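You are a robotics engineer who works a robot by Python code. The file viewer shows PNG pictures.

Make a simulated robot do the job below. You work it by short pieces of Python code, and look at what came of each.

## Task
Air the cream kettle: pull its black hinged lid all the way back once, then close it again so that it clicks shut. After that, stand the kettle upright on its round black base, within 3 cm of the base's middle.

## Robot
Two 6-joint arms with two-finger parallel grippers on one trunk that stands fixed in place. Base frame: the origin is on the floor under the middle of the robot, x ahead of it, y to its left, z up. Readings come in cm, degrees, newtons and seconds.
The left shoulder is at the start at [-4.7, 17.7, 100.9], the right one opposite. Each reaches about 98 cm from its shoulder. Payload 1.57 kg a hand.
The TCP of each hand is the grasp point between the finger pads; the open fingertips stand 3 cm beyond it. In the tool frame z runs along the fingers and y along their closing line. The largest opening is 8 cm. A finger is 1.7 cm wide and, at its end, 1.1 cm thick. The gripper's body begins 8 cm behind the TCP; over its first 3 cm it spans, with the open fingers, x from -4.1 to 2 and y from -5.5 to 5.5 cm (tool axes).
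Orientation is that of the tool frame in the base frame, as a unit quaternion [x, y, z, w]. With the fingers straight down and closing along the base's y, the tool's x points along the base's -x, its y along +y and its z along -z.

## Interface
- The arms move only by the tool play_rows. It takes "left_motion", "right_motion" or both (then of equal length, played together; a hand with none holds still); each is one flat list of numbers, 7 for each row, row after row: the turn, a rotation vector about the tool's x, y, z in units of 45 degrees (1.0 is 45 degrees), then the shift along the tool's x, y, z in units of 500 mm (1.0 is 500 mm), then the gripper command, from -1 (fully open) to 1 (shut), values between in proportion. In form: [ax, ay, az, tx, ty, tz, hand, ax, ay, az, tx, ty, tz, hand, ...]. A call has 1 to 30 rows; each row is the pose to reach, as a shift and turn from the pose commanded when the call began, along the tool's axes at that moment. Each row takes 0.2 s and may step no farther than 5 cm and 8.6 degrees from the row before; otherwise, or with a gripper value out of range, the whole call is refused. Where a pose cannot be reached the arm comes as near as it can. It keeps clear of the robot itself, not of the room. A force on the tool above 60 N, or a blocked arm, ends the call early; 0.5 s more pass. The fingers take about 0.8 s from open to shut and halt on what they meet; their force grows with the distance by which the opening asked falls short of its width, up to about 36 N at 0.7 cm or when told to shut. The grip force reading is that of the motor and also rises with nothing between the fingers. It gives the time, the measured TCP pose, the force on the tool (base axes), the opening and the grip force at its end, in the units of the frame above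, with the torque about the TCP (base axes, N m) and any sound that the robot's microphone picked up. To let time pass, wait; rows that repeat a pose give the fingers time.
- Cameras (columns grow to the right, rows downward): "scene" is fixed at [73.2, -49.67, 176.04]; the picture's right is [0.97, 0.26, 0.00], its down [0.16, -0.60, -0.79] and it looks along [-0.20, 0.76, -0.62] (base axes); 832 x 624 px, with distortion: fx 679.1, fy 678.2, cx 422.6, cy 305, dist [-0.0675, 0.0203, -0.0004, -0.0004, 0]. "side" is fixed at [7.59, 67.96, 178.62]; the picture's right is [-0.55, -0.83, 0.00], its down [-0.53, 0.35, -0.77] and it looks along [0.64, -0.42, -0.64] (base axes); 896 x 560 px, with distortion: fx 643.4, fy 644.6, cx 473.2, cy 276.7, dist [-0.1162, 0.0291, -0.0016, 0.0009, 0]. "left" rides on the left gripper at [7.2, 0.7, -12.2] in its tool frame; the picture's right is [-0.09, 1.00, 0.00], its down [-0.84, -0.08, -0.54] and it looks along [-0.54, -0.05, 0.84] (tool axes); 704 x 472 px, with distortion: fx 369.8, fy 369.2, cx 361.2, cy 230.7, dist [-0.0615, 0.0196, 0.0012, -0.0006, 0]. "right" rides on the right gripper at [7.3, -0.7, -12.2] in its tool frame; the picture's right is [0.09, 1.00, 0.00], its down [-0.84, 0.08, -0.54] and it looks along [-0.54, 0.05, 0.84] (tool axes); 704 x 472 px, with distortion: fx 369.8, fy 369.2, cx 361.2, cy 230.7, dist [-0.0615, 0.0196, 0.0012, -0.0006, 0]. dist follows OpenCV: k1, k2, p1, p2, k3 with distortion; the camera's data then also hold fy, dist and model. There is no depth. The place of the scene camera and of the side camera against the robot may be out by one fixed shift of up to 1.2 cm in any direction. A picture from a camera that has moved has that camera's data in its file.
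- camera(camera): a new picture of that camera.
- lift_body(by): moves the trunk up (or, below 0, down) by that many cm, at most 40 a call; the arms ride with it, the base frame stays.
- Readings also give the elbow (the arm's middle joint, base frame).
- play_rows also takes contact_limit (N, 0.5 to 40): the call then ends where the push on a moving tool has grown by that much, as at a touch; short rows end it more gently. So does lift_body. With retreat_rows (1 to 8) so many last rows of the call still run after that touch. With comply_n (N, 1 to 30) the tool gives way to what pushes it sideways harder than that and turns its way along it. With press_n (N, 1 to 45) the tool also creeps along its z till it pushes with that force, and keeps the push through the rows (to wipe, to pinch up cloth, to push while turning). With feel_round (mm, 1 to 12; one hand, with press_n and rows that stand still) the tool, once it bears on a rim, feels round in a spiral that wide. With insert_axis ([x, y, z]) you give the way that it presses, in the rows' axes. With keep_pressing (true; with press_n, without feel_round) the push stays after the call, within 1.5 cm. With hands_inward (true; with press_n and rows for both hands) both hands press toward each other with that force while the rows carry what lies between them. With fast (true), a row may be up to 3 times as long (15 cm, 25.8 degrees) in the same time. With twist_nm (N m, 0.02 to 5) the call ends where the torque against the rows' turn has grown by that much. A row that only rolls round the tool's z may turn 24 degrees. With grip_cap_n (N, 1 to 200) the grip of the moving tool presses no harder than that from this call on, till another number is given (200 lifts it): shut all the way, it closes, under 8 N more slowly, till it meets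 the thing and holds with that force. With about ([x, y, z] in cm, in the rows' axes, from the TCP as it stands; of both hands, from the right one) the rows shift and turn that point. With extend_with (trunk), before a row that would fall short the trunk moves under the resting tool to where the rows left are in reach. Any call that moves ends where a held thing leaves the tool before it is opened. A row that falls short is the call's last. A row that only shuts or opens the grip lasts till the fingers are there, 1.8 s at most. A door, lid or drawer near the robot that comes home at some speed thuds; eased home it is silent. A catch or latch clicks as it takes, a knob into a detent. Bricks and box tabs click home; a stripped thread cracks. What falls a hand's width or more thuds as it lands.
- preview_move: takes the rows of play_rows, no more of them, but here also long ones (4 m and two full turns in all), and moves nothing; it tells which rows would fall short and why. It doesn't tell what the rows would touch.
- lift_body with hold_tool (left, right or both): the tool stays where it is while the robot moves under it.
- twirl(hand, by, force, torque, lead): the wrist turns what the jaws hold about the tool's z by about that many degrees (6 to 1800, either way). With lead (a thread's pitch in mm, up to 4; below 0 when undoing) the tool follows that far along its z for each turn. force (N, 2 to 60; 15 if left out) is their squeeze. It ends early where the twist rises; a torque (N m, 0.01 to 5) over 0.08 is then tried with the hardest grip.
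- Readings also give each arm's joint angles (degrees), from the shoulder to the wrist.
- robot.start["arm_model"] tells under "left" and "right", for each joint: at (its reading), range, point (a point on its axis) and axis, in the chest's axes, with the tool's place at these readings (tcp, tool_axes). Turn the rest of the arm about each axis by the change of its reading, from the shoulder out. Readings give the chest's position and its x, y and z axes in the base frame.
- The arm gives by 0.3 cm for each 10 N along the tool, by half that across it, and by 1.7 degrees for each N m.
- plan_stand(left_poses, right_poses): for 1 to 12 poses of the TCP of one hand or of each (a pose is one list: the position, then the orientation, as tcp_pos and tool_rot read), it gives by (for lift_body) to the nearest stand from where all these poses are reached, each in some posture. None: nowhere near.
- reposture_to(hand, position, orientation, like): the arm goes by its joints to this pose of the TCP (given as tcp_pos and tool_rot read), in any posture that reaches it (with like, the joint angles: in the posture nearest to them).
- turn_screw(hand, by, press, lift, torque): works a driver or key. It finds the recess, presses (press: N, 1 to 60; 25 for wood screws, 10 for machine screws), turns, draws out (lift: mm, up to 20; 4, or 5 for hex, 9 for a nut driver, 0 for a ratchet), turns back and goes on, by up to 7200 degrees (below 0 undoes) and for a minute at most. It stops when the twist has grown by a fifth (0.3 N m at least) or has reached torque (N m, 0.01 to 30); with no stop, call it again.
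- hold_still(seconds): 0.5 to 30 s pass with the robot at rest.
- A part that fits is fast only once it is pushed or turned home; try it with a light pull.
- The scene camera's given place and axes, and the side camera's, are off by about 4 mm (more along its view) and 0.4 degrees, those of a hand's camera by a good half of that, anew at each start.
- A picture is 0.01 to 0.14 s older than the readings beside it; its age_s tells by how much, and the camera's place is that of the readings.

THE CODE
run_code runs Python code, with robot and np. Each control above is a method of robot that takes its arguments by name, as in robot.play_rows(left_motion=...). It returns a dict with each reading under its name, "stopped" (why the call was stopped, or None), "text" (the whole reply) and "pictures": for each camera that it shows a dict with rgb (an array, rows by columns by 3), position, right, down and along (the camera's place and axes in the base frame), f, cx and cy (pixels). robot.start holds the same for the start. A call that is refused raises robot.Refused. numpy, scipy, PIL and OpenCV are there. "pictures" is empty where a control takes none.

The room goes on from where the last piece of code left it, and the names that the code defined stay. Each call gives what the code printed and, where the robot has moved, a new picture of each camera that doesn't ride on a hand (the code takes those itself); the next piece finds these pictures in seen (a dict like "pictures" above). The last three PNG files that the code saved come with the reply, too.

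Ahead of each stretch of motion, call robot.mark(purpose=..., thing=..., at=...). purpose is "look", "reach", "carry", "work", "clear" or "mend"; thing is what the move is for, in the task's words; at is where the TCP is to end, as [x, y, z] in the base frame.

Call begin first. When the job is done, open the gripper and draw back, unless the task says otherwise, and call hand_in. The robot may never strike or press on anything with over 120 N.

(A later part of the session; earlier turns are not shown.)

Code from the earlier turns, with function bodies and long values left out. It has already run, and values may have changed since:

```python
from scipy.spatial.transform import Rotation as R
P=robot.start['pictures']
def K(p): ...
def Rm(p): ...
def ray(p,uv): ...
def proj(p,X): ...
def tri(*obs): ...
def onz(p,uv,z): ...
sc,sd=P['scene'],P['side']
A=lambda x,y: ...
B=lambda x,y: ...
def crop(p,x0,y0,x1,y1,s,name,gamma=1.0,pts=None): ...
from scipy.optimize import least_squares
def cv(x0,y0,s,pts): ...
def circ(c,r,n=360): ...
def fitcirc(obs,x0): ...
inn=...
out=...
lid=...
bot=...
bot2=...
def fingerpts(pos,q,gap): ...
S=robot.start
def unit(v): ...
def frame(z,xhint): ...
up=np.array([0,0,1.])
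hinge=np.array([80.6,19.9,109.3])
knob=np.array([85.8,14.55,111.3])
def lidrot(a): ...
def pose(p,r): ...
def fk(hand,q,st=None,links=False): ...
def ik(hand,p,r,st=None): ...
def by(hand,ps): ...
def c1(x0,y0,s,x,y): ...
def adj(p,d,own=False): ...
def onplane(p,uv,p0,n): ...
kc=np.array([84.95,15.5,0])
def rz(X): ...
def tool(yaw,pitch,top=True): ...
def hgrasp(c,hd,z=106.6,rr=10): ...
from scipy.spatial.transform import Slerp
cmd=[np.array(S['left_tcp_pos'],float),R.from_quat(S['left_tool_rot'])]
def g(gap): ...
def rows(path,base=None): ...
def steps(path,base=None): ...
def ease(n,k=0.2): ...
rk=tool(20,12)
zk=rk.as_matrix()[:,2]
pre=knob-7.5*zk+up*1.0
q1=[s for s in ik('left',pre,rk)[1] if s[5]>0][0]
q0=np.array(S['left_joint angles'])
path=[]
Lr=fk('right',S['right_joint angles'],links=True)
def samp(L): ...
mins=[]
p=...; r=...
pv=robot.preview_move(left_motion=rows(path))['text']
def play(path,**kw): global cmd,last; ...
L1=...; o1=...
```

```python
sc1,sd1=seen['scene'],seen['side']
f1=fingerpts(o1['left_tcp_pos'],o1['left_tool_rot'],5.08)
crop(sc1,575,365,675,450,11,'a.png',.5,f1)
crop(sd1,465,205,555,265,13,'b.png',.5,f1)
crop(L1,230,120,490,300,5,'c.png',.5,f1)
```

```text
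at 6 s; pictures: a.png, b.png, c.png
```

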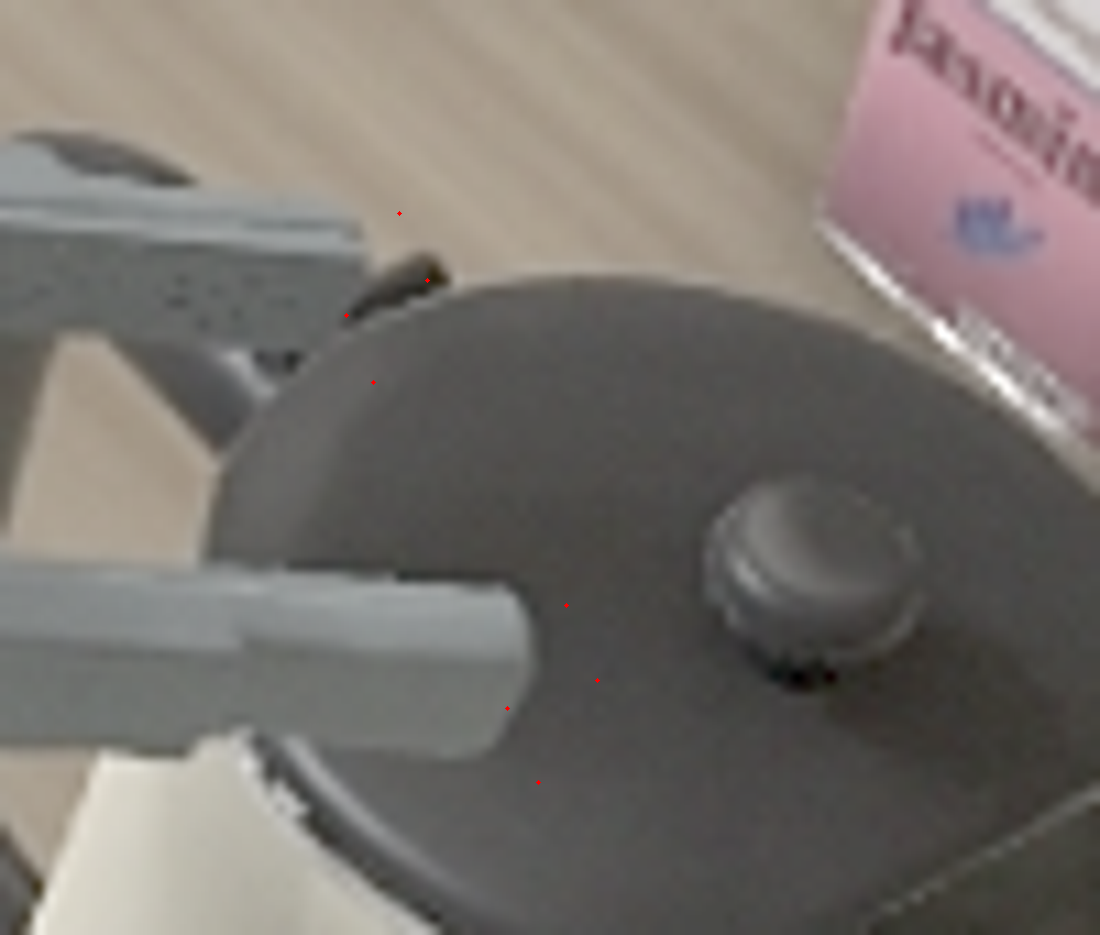

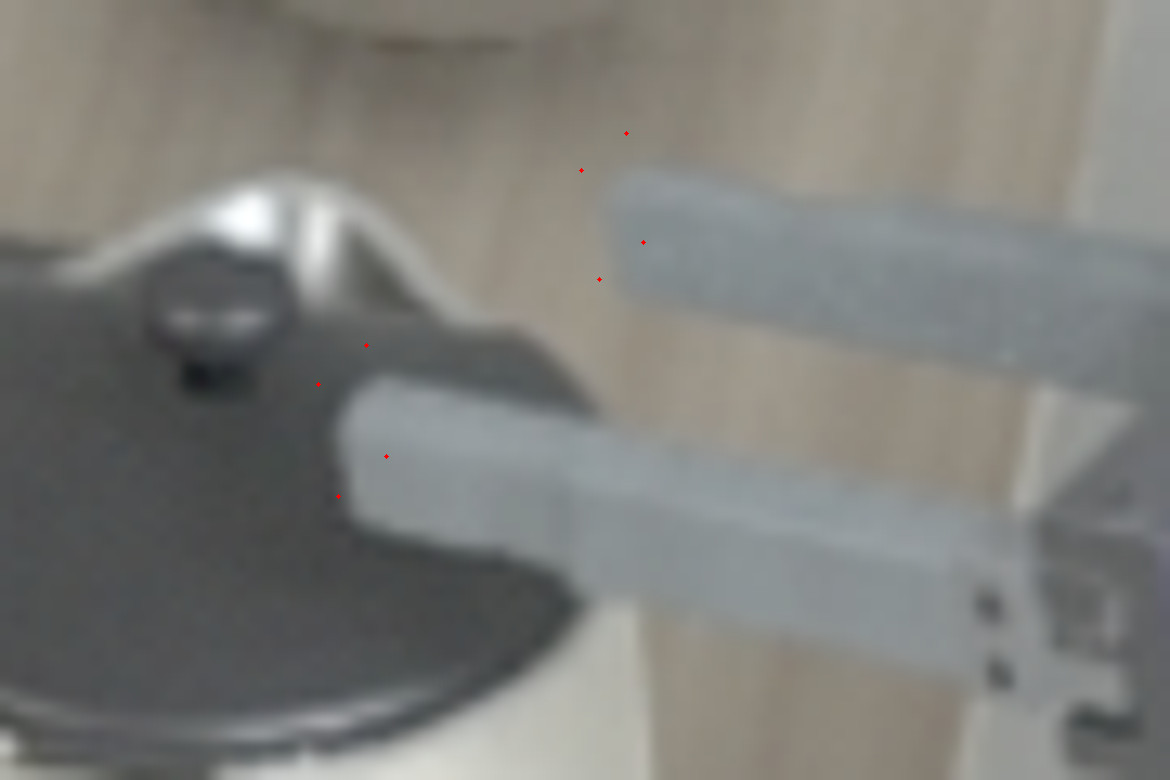

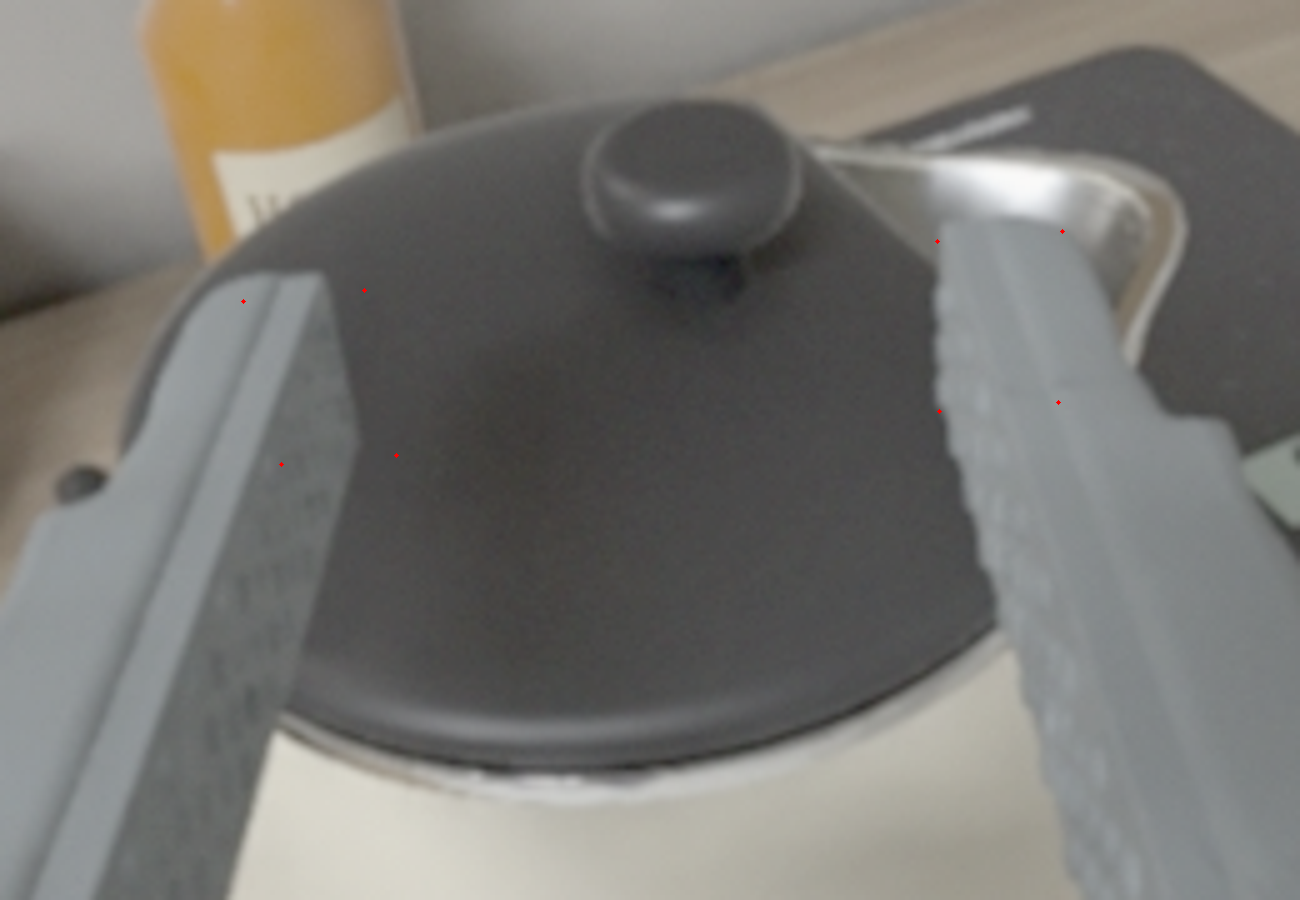

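```python
def intool(p,pos,rot):
    return rot.inv().apply(np.array(p['position'])-pos),(rot.inv().as_matrix()@Rm(p).T)
T0=(np.array(S['left_tcp_pos']),R.from_quat(S['left_tool_rot']));T1=((np.array(o1['left_tcp_pos'])+cmd[0])/2,cmd[1])
print(fk('left',o1['left_joint angles'],o1)[0],cmd[0],o1['left_tcp_pos'],np.degrees((cmd[1].inv()*R.from_quat(o1['left_tool_rot'])).as_rotvec()))
m0=intool(P['left'],*T0);m1=intool(L1,*T1)
np.set_printoptions(precision=3);print(m0,m1,sep='\n');np.set_printoptions(precision=2)
Mpos=np.array([7.24,0.7,-12.2]);Mrot=R.from_matrix((m0[1]+m1[1])/2)
def handcam(p,T,d=np.zeros(6)):
    q=dict(p);q['position']=T[0]+T[1].apply(Mpos+d[:3]);M=(T[1]*Mrot*R.from_rotvec(np.radians(d[3:6]))).as_matrix()
    q['right'],q['down'],q['along']=M.T;return q
h2=lambda x,y:(x/2-.5,y/2-.5)
LM={'knob':{'sc':c1(575,365,11,812,571),'sd':c1(465,205,13,218,303),'L1':c1(230,120,5,692,179)},
 'honey':{'sc':(789,364.5),'sd':(334,223.5),'L1':h2(537,131)},
 'tin':{'sc':(690,340),'sd':(316,307),'L1':h2(313,325)},
 'corner':{'sc':(568,267.5),'sd':(184,526),'L0':h2(1236,541)},
 'corner2':{'sc':(391,332),'L0':h2(955,255)},
 'green':{'sc':(489.5,358),'sd':(454,421),'L0':h2(828,540)},
 'hingeend':{'sc':c1(575,365,11,432,270),'L1':c1(230,120,5,82,487),'sd':B(400,376)},
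 }
names=list(LM)
def tip(T,x,y,z): return T[0]+T[1].apply([x,y,z])
def cams(x):
    sh=x[18:21]
    return {'sc':adj(sc,np.r_[x[0:3]+sh,x[3:6]]),'sd':adj(sd,np.r_[x[6:9]+sh,x[9:12]]),'L0':handcam(P['left'],T0,x[12:18]),'L1':handcam(L1,T1,x[12:18])}
def f(x):
    C=cams(x);res=list(x[0:3]/.4)+list(x[3:6]/.4)+list(x[6:9]/.4)+list(x[9:12]/.4)+list(x[12:15]/.2)+list(x[15:18]/.3)+list(x[18:21]/.6)
    e,dz,w=x[21:24];res+=[e/.3,dz/.1,w/.05]
    for i,n in enumerate(names):
        for k,uv in LM[n].items(): res+=list((proj(C[k],x[24+3*i:27+3*i])[0]-uv)/(0.5 if n=='knob' else 1.5))
    g1=2.54+e;g0=4+e;W=.85+w;Z=3+dz
    for k,X,uv,s in [('sc',tip(T1,W,-g1,Z),c1(575,365,11,372,250),.7),('sc',tip(T1,W,g1,Z),c1(575,365,11,515,586),.7),
        ('sd',tip(T1,W,-g1,Z),c1(465,205,13,383,377),.7),('sd',tip(T1,W,g1,Z),c1(465,205,13,603,195),.7),('sd',tip(T1,-W,g1,Z),c1(465,205,13,625,299),.7),
        ('L1',tip(T1,W,-g1,Z),c1(230,120,5,322,272),1),('L1',tip(T1,-W,-g1,Z),c1(230,120,5,360,440),1),('L1',tip(T1,W,g1,Z),c1(230,120,5,942,222),1),
        ('L0',tip(T0,W,-g0,Z),c1(200,140,4,243,151),1),('L0',tip(T0,-W,-g0,Z),c1(200,140,4,279,283),1),('L0',tip(T0,W,g0,Z),c1(200,140,4,1012,87),1),('L0',tip(T0,-W,g0,Z),c1(200,140,4,1007,222),1),
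        ('sd',tip(T0,W,-g0,Z),c1(640,340,9,785,417),1),('sd',tip(T0,-W,-g0,Z),c1(640,340,9,668,320),1),
        ('sc',tip(T0,W,g0,Z),c1(220,110,10,541,449),1),('sc',tip(T0,-W,g0,Z),c1(220,110,10,643,460),1)]:
        res+=list((proj(C[k],X)[0]-uv)/s)
    return np.array(res)
x0=np.zeros(24+3*len(names));C=cams(x0)
for i,n in enumerate(names): x0[24+3*i:27+3*i]=tri(*[(C[k],uv) for k,uv in LM[n].items()])[0]
so=least_squares(f,x0);X=so.x;C=cams(X)
print(X[:24]);print(so.fun[24:].round(1))
for i,n in enumerate(names): print(n,X[24+3*i:27+3*i])
```

```text
[ 78.87  12.06 113.92] [ 78.91  12.04 113.86] [78.85, 12.09, 113.96] [ 0.14 -0.12 -0.02]
(array([  7.28,   0.73, -12.25]), array([[-0.093, -0.836, -0.541],
       [ 0.996, -0.079, -0.05 ],
       [-0.001, -0.544,  0.839]]))
(array([  7.53 ,   0.75 , -12.094]), array([[-0.093, -0.836, -0.54 ],
       [ 0.996, -0.076, -0.055],
       [ 0.005, -0.543,  0.84 ]]))
[ 0.04 -0.21  0.09  0.1   0.01  0.04  0.2  -0.04  0.01 -0.16 -0.15  0.17 -0.05  0.13  0.33  0.01  0.17 -0.07  0.54 -0.57  0.21  0.16 -0.04 -0.01]
[ 0.4 -0.2  0.4 -0.2 -0.1  0.2  0.1 -0.3  0.1  0.   0.1  0.2 -0.2  0.1 -0.4 -0.6 -0.   0.3  0.1 -0.1  0.  -0.1 -0.  -0.2  0.  -0.  -0.  -0.  -0.1  0.1 -0.
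 -0.2  0.2 -0.1 -0.4 -0.3  0.2  0.  -0.4 -0.1 -0.1 -0.  -0.2  0.6 -0.7  0.8  0.4 -0.1 -0.1  0.3 -0.   0.2 -0.8 -0.1  0.3 -0.3  0.9 -0.2  0.3 -0.3 -0.2 -0.3
 -0.4  0.5  0.2 -0.2 -0.1 -0.2 -0.1 -0.2  0.  -0.1]
knob [ 86.48  14.31 111.55]
honey [107.84  34.17 107.81]
tin [ 95.26  44.49 101.08]
corner [72.98 78.16 89.39]
corner2 [41.13 46.94 89.05]
green [62.52 35.6  97.16]
hingeend [ 82.07  20.58 109.37]
at 6 s; pictures: none, as the robot has not moved
```

```python
def rep(obs): return [({id(sc):C['sc'],id(sd):C['sd'],id(P['left']):C['L0']}.get(id(p),p),pts) for p,pts in obs]
print('base inner',fitcirc(rep(inn),[78,59,91,8]));print('base outer',fitcirc(rep(out),[78,59,91,8]))
lidL=[(C['L1'],cv(230,120,5,[(122,440),(150,350),(220,265),(300,205),(400,152),(500,118),(290,712),(400,755),(560,773),(700,760),(850,712),(985,628)]))]
print('lid',fitcirc(rep(lid),[85,15,109,6]),fitcirc(rep(lid)+lidL,[85,15,109,6]))
print('bottom',fitcirc(rep(bot),[85,15,89,8]),fitcirc(rep(bot)+rep(bot2[:1]),[85,15,89,8]))
hA=X[24+18:27+18];hB=tri((C['sc'],c1(580,375,9,178,197)),(C['sd'],B(490,390)));print('hinge ends',hA,hB)
print('lid cut',onz(C['sc'],c1(580,375,9,560,722),109.6),onz(C['sc'],c1(580,375,9,930,510),109.6))
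print('spout',tri((C['sc'],A(768,578)),(C['sd'],B(522,113)),(C['L1'],c1(230,120,5,1172,200))))
print('stem foot',tri((C['sc'],c1(575,365,11,792,648)),(C['sd'],c1(465,205,13,222,375)),(C['L1'],c1(230,120,5,697,275))))
# handle direction from the side camera, which lies nearly in its plane
for uv in [B(440,430),B(420,500),B(405,600),B(402,700),B(403,850)]:
    o_,d_=ray(C['sd'],uv)
    pts=cv(530,350,5,[(340,240),(300,195),(260,172),(225,180),(208,225),(190,310),(173,385),(185,450)])
    pts=np.vstack([np.linspace(pts[i],pts[i+1],30) for i in range(len(pts)-1)])
    best=min((tri((C['sd'],uv),(C['sc'],tuple(q))) for q in pts),key=lambda t:t[1][0]);print(best)
```

```text
base inner (array([79.44, 59.08, 90.87,  8.02]), np.float64(0.093))
base outer (array([79.45, 59.06, 91.65,  9.  ]), np.float64(0.087))
lid (array([ 85.58,  15.21, 109.26,   5.99]), np.float64(0.1)) (array([ 85.56,  15.2 , 109.29,   6.03]), np.float64(0.109))
bottom (array([85.68, 15.26, 89.86,  7.92]), np.float64(0.111)) (array([85.66, 15.22, 89.88,  7.91]), np.float64(0.124))
hinge ends [ 82.07  20.58 109.37] (array([ 80.23,  18.64, 109.24]), [0.08, 0.08])
lid cut [ 86.1    9.37 109.6 ] [ 91.26  14.71 109.6 ]
spout (array([ 91.44,   9.52, 108.81]), [0.14, 0.22, 0.27])
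stem foot (array([ 86.48,  14.3 , 110.25]), [0.03, 0.05, 0.06])
(array([ 80.38,  19.96, 107.98]), [0.25, 0.25])
(array([ 78.93,  21.84, 107.45]), [0.0, 0.0])
(array([ 77.07,  23.58, 105.88]), [0.0, 0.0])
(array([ 76.71,  23.96, 102.48]), [0.01, 0.01])
(array([76.62, 24.07, 96.48]), [0.01, 0.01])
at 6 s; pictures: none, as the robot has not moved
```

```python
hd0=135.7
h=np.array([np.cos(np.radians(hd0)),np.sin(np.radians(hd0)),0]);ax=np.cross(h,up)
kc=np.array([85.6,15.22,0]);hinge=np.array([81.14,19.59,109.3]);knob=np.array([86.49,14.32,111.55])
rk=tool(18,12);zk=rk.as_matrix()[:,2];pg=knob-1.9*zk+up*0.05
print(ik('left',pg,rk,o1))
def line(p1,r1,n,g0,g1,k=.3,base=None):
    p0,r0=base or cmd;sl=Slerp([0,1],R.concatenate([r0,r1]))
    return [(p0+(np.array(p1)-p0)*s,sl(min(s,1)),g0+(g1-g0)*min(s,1)) for s in ease(n,k)]
path=line(pg,rk,8,g(5),g(3.8))
pv=robot.preview_move(left_motion=rows(path))['text'];print(pv)
def look(name='l.png',pts=None,box=(0,0,704,472),s=2,gm=.6):
    p=robot.camera(camera='left')['pictures']['left']
    T=((np.array(last['left_tcp_pos'])+fk('left',last['left_joint angles'],last)[0])/2,R.from_quat(last['left_tool_rot']))
    q=handcam(p,T,X[12:18]);crop(q,*box,s,name,gm,pts);return q
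def fixed(k):
    q=dict(C['sc' if k=='scene' else 'sd']);q['rgb']=robot.camera(camera=k)['pictures'][k]['rgb'];return q
if 'every row' in pv:
    o=play(path,contact_limit=5)
    L2=look(pts=np.array([knob,hinge]),box=(200,100,520,340),s=4)
    f1=fingerpts(o['left_tcp_pos'],o['left_tool_rot'],o['left_finger_gap'])
    crop(fixed('scene'),590,375,690,460,9,'a.png',.5,np.vstack([f1,knob]))
```

```text
(np.float64(62.1620857150278), [array([ -9. ,  48.2,   0. ,  87.5, -78.7,  27.1, -97.8]), array([ -9. ,  48.2,   0. ,  87.5, 101.2, -27.1,  82.2])])
every row is in reach
stopped: None
t: 9.2
left_tcp_pos: [84.83, 13.82, 111.96]
left_tool_rot: [0.768, 0.123, 0.62, -0.1]
left_ft_force: [-0.3, 0.8, 0.5]
left_ft_torque: [-0.01, -0.04, 0.02]
left_finger_gap: 3.89
left_grip_force: 0.0
left_joint angles: [-9.1, 48.4, 0.0, 87.2, -78.5, 27.5, -98.0]
left_elbow: [23.37, 13.66, 120.37]
left joints allow a turn about the tool's z of: [70.0, -270.0]
trunk travel left (down, up): [-29.0, 3.7]
chest position: [-7.65, -0.06, 101.24]
chest axes: [[0.992, 0.0, -0.1263], [0.0, 1.0, 0.0], [0.1263, 0.0, 0.992]]
at 9 s; pictures: scene, side, l.png, a.png
```

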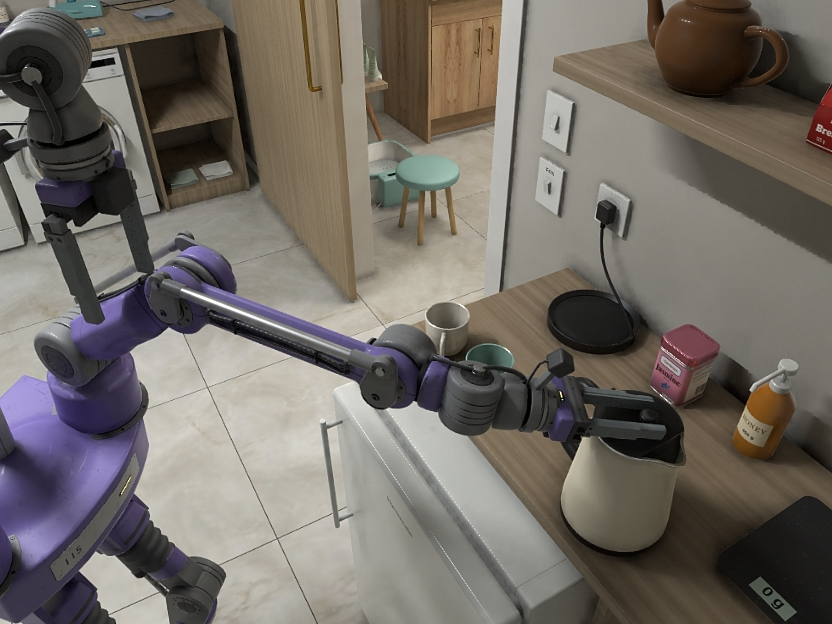

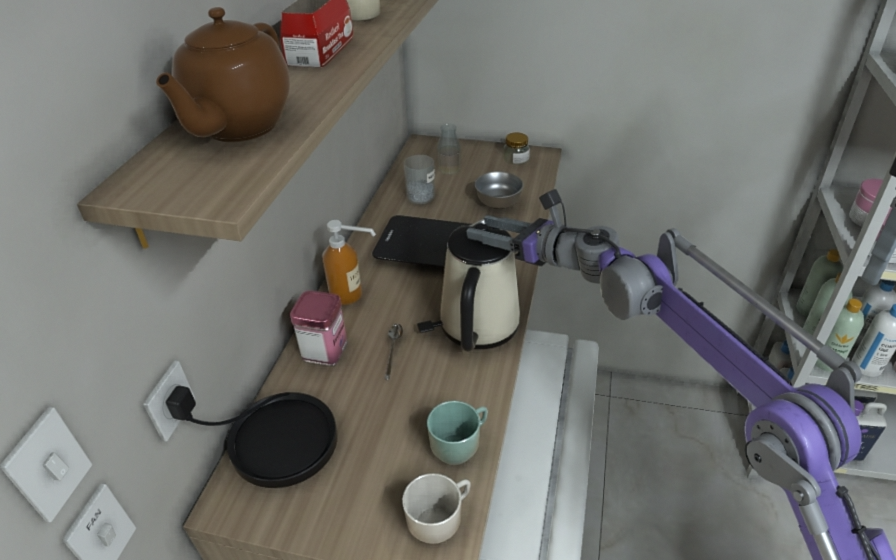

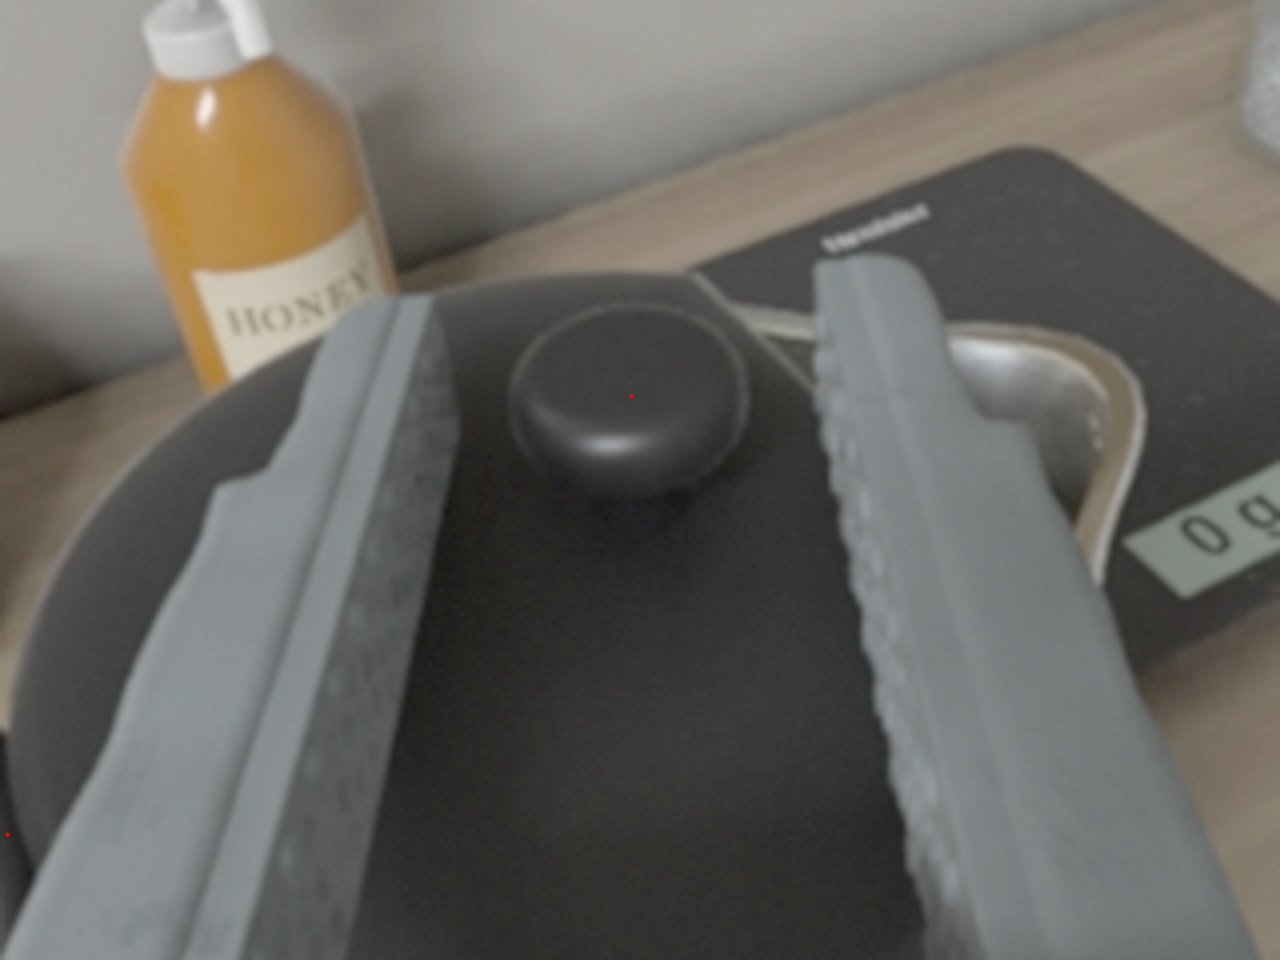

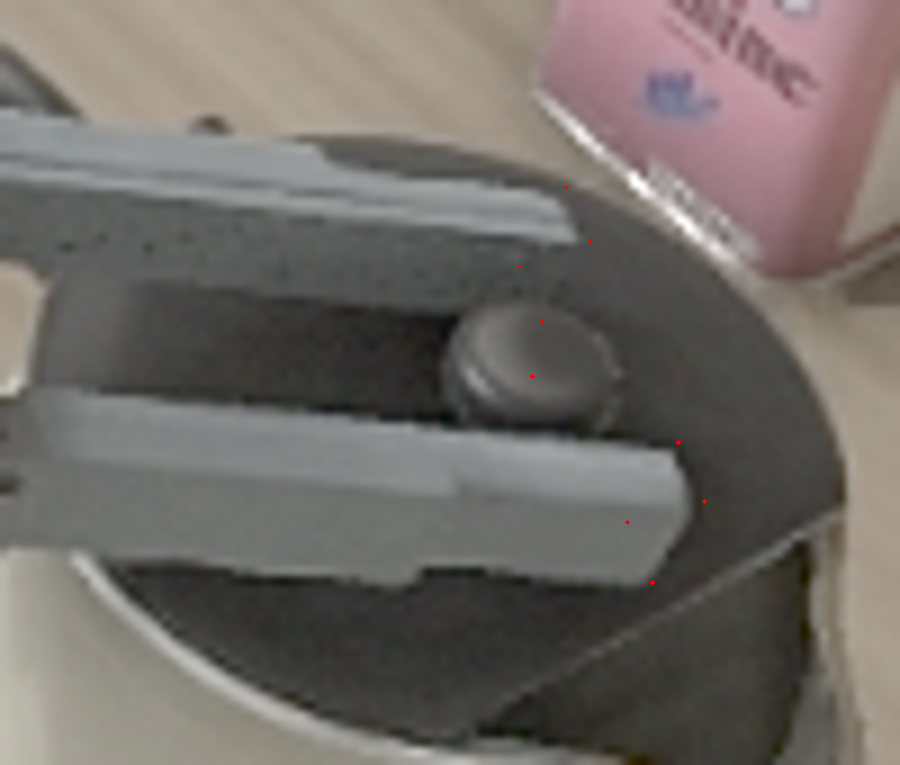

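```python
o=play([(cmd[0],cmd[1],1.0)],grip_cap_n=22)
G0=(cmd[0].copy(),cmd[1])
def arc(a): return (hinge+lidrot(a).apply(G0[0]-hinge),lidrot(a)*G0[1],1.0)
def model(a=0,c=None,z0=89.87):
    c=kc if c is None else c
    lidp=hinge+lidrot(a).apply(circ([kc[0],kc[1],109.29],6.02,40)-hinge)
    return np.vstack([circ([c[0]+.06,c[1],z0],7.91,40),circ([c[0],c[1],109.0],6.05,20),lidp,hinge+lidrot(a).apply(knob-hinge)])
def views(a):
    crop(fixed('scene'),520,320,720,570,4,'a.png',.6,model(a));crop(fixed('side'),400,190,570,370,5,'b.png',.6,model(a))
    return look(pts=model(a))
if 1.8<o['left_finger_gap']<2.6:
    robot.mark(purpose='work',thing="kettle's black hinged lid (pull open)",at=[float(v) for v in arc(100)[0]])
    o=play([arc(a) for a in(1,2.5,4,6,8,10)])
    L3=views(10)
```

```text
stopped: None
t: 10.4
left_tcp_pos: [84.82, 13.86, 111.97]
left_tool_rot: [0.769, 0.121, 0.62, -0.098]
left_ft_force: [-0.6, 1.2, -0.5]
left_mean force: [-0.16, 0.5, 0.14]
left_ft_torque: [-0.03, -0.01, 0.03]
left_finger_gap: 2.31
left_grip_force: 19.9
left_joint angles: [-8.9, 48.2, 0.0, 87.4, -78.3, 26.9, -98.2]
left_elbow: [23.25, 13.74, 120.67]
left joints allow a turn about the tool's z of: [70.0, -270.0]
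trunk travel left (down, up): [-29.0, 3.7]
chest position: [-7.65, -0.04, 101.24]
chest axes: [[0.992, 0.0, -0.1262], [0.0, 1.0, -0.0003], [0.1262, 0.0003, 0.992]]
stopped: None
t: 11.9
left_tcp_pos: [84.4, 14.22, 113.16]
left_tool_rot: [0.733, 0.165, 0.658, -0.042]
left_ft_force: [0.2, 1.0, -1.2]
left_ft_torque: [-0.03, -0.02, -0.01]
left_finger_gap: 2.31
left_grip_force: 19.9
left_joint angles: [-8.3, 45.9, 0.0, 90.6, -88.7, 24.5, -80.1]
left_elbow: [22.35, 13.98, 121.45]
left joints allow a turn about the tool's z of: [90.0, -250.0]
trunk travel left (down, up): [-29.0, 3.7]
chest position: [-7.63, -0.05, 101.25]
chest axes: [[0.992, 0.0, -0.1264], [0.0, 1.0, -0.0002], [0.1264, 0.0001, 0.992]]
at 12 s; pictures: scene, side, a.png, b.png, l.png
```

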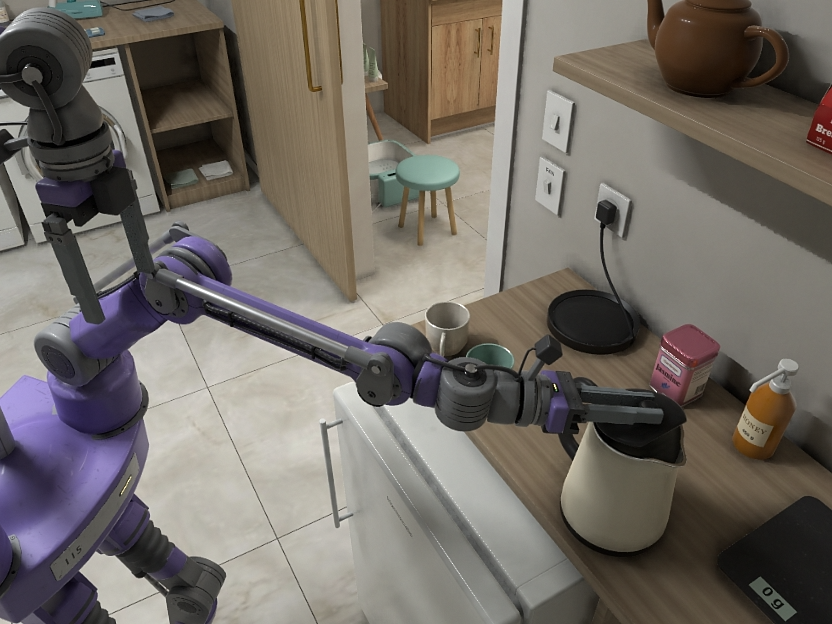

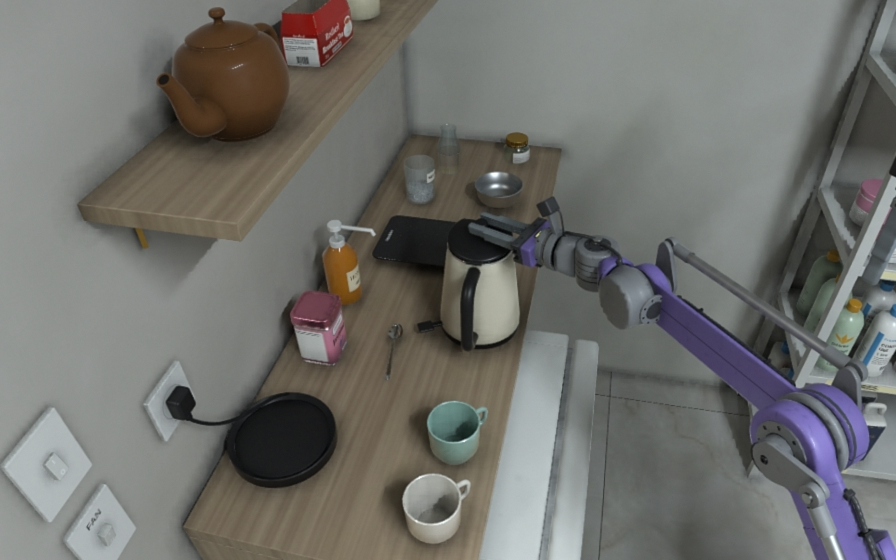

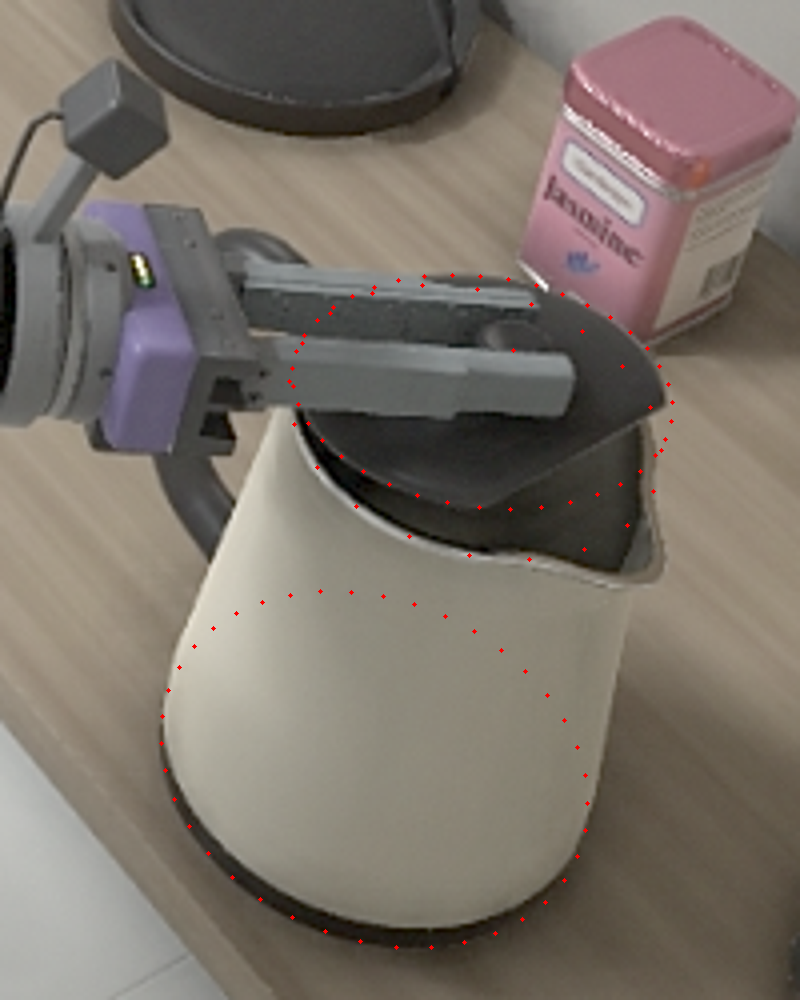

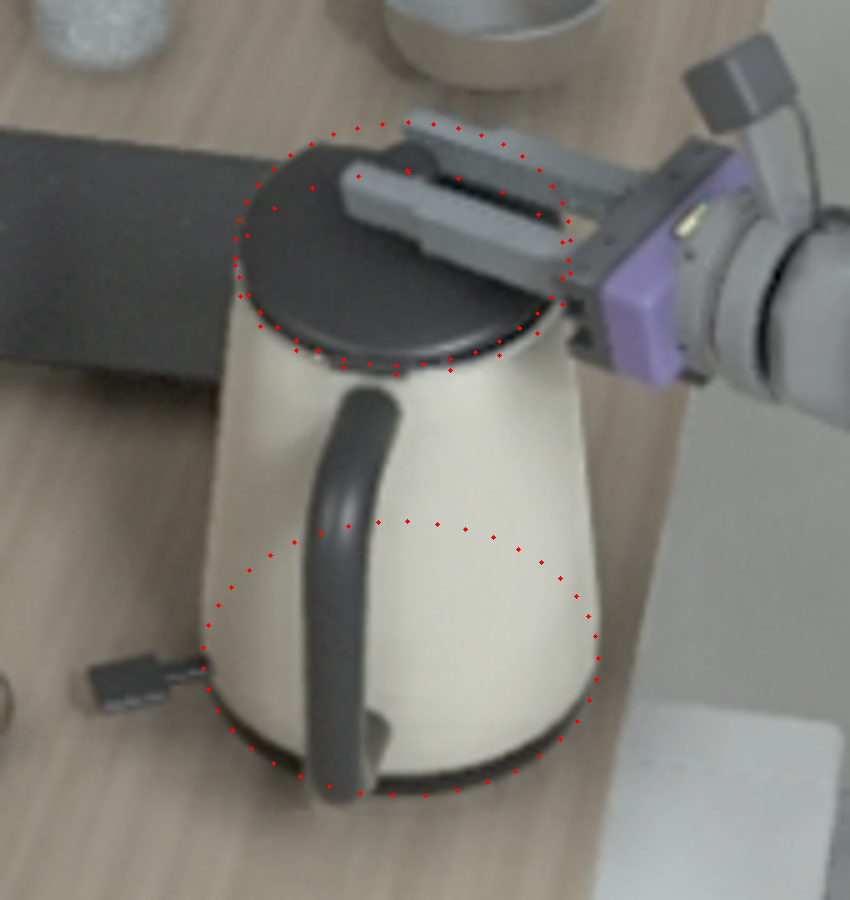

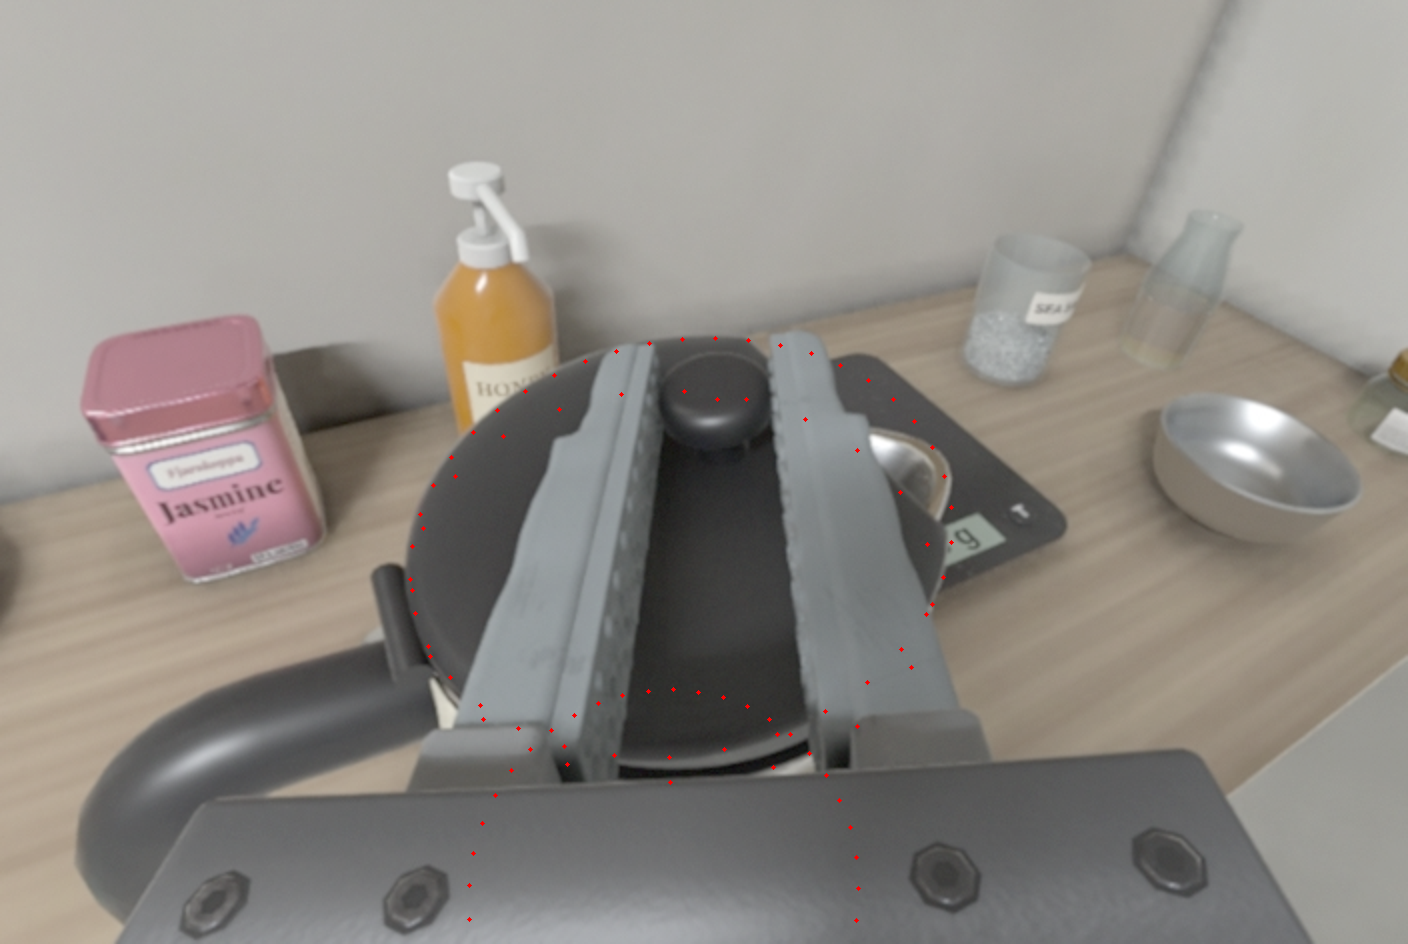

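```python
crop(L3,160,260,260,360,9,'a.png',.45,np.array([hinge+ax*s for s in(-1.35,0,1.35)]))
for uv in(h2(386,577),h2(411,668)):
    Xh=onz(L3,uv,109.3);print(Xh,(Xh-kc)@h,(Xh-kc)@ax)
print(tri((L3,h2(386,577)),(C['sc'],LM['hingeend']['sc']),(C['sd'],LM['hingeend']['sd']),(C['L1'],LM['hingeend']['L1'])))
print(tri((L3,h2(411,668)),(C['sc'],c1(580,375,9,178,197)),(C['sd'],B(490,390))))
```

```text
[ 81.96  20.63 109.3 ] 6.38354824486334 1.3296660503683453
[ 80.19  18.8  109.3 ] 6.372224411180209 -1.2162467075223677
(array([ 82.03,  20.56, 109.36]), [0.11, 0.12, 0.07, 0.05])
(array([ 80.19,  18.7 , 109.28]), [0.1, 0.1, 0.11])
at 12 s; pictures: a.png
```

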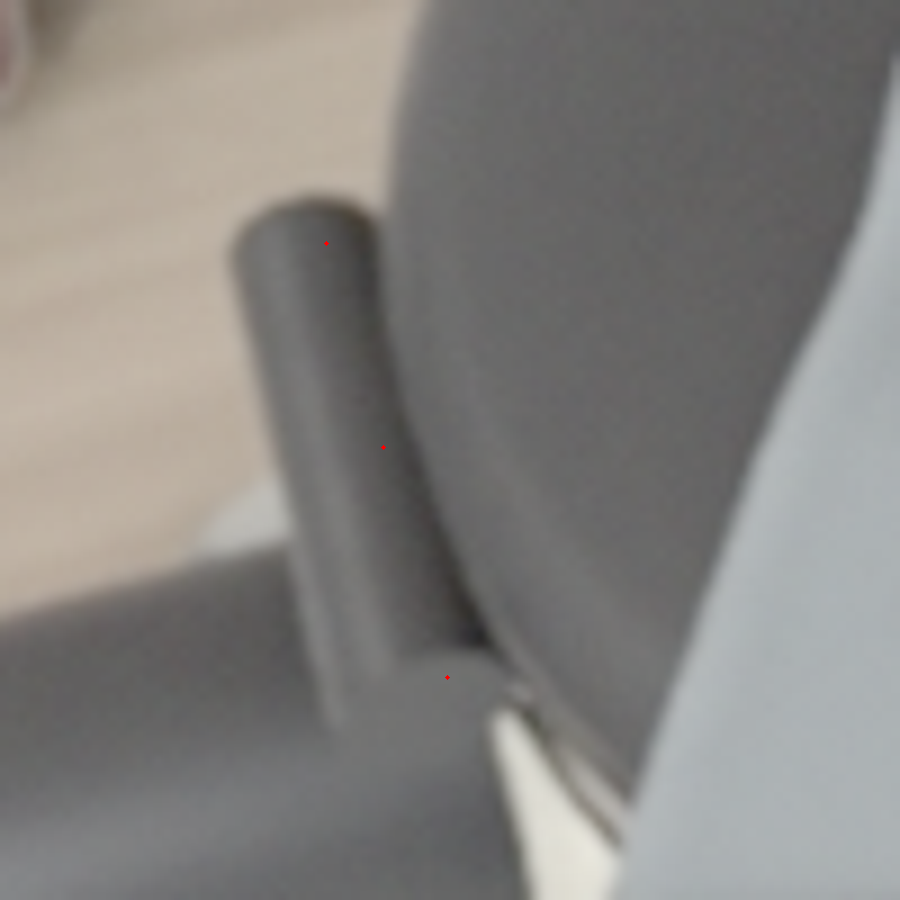

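```python
hinge=np.array([81.10,19.63,109.26])
path=[arc(a) for a in 10+65*ease(22,.12)]
print(robot.preview_move(left_motion=rows(path))['text'])
o=play(path,contact_limit=4)
def angle(o):
    return float(np.degrees((R.from_quat(o['left_tool_rot'])*G0[1].inv()).as_rotvec()@np.cross(-h,up)))
print(angle(o));L4=views(angle(o))
```

```text
every row is in reach
stopped: stopped in row 21 (left hand): the force on the tool changed by as much as was asked; the commanded pose now lies on the row's line, as far along as the tool got
t: 16.6
left_tcp_pos: [79.73, 18.7, 116.5]
left_tool_rot: [0.419, 0.388, 0.775, 0.271]
left_ft_force: [0.3, 0.9, -0.6]
left_ft_torque: [-0.16, 0.1, 0.05]
left_finger_gap: 2.31
left_grip_force: 19.4
left_joint angles: [-6.4, 44.1, 0.0, 105.6, -134.5, 40.3, 12.2]
left_elbow: [22.34, 15.07, 122.52]
left joints allow a turn about the tool's z of: [180.0, -160.0]
trunk travel left (down, up): [-29.0, 3.7]
chest position: [-7.62, -0.05, 101.25]
chest axes: [[0.992, 0.0, -0.1264], [0.0, 1.0, -0.0001], [0.1264, 0.0001, 0.992]]
stopped in row 21 (left hand): the force on the tool changed by as much as was asked; the commanded pose now lies on the row's line, as far along as the tool got
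69.07471546991545
at 17 s; pictures: scene, side, a.png, b.png, l.png
```

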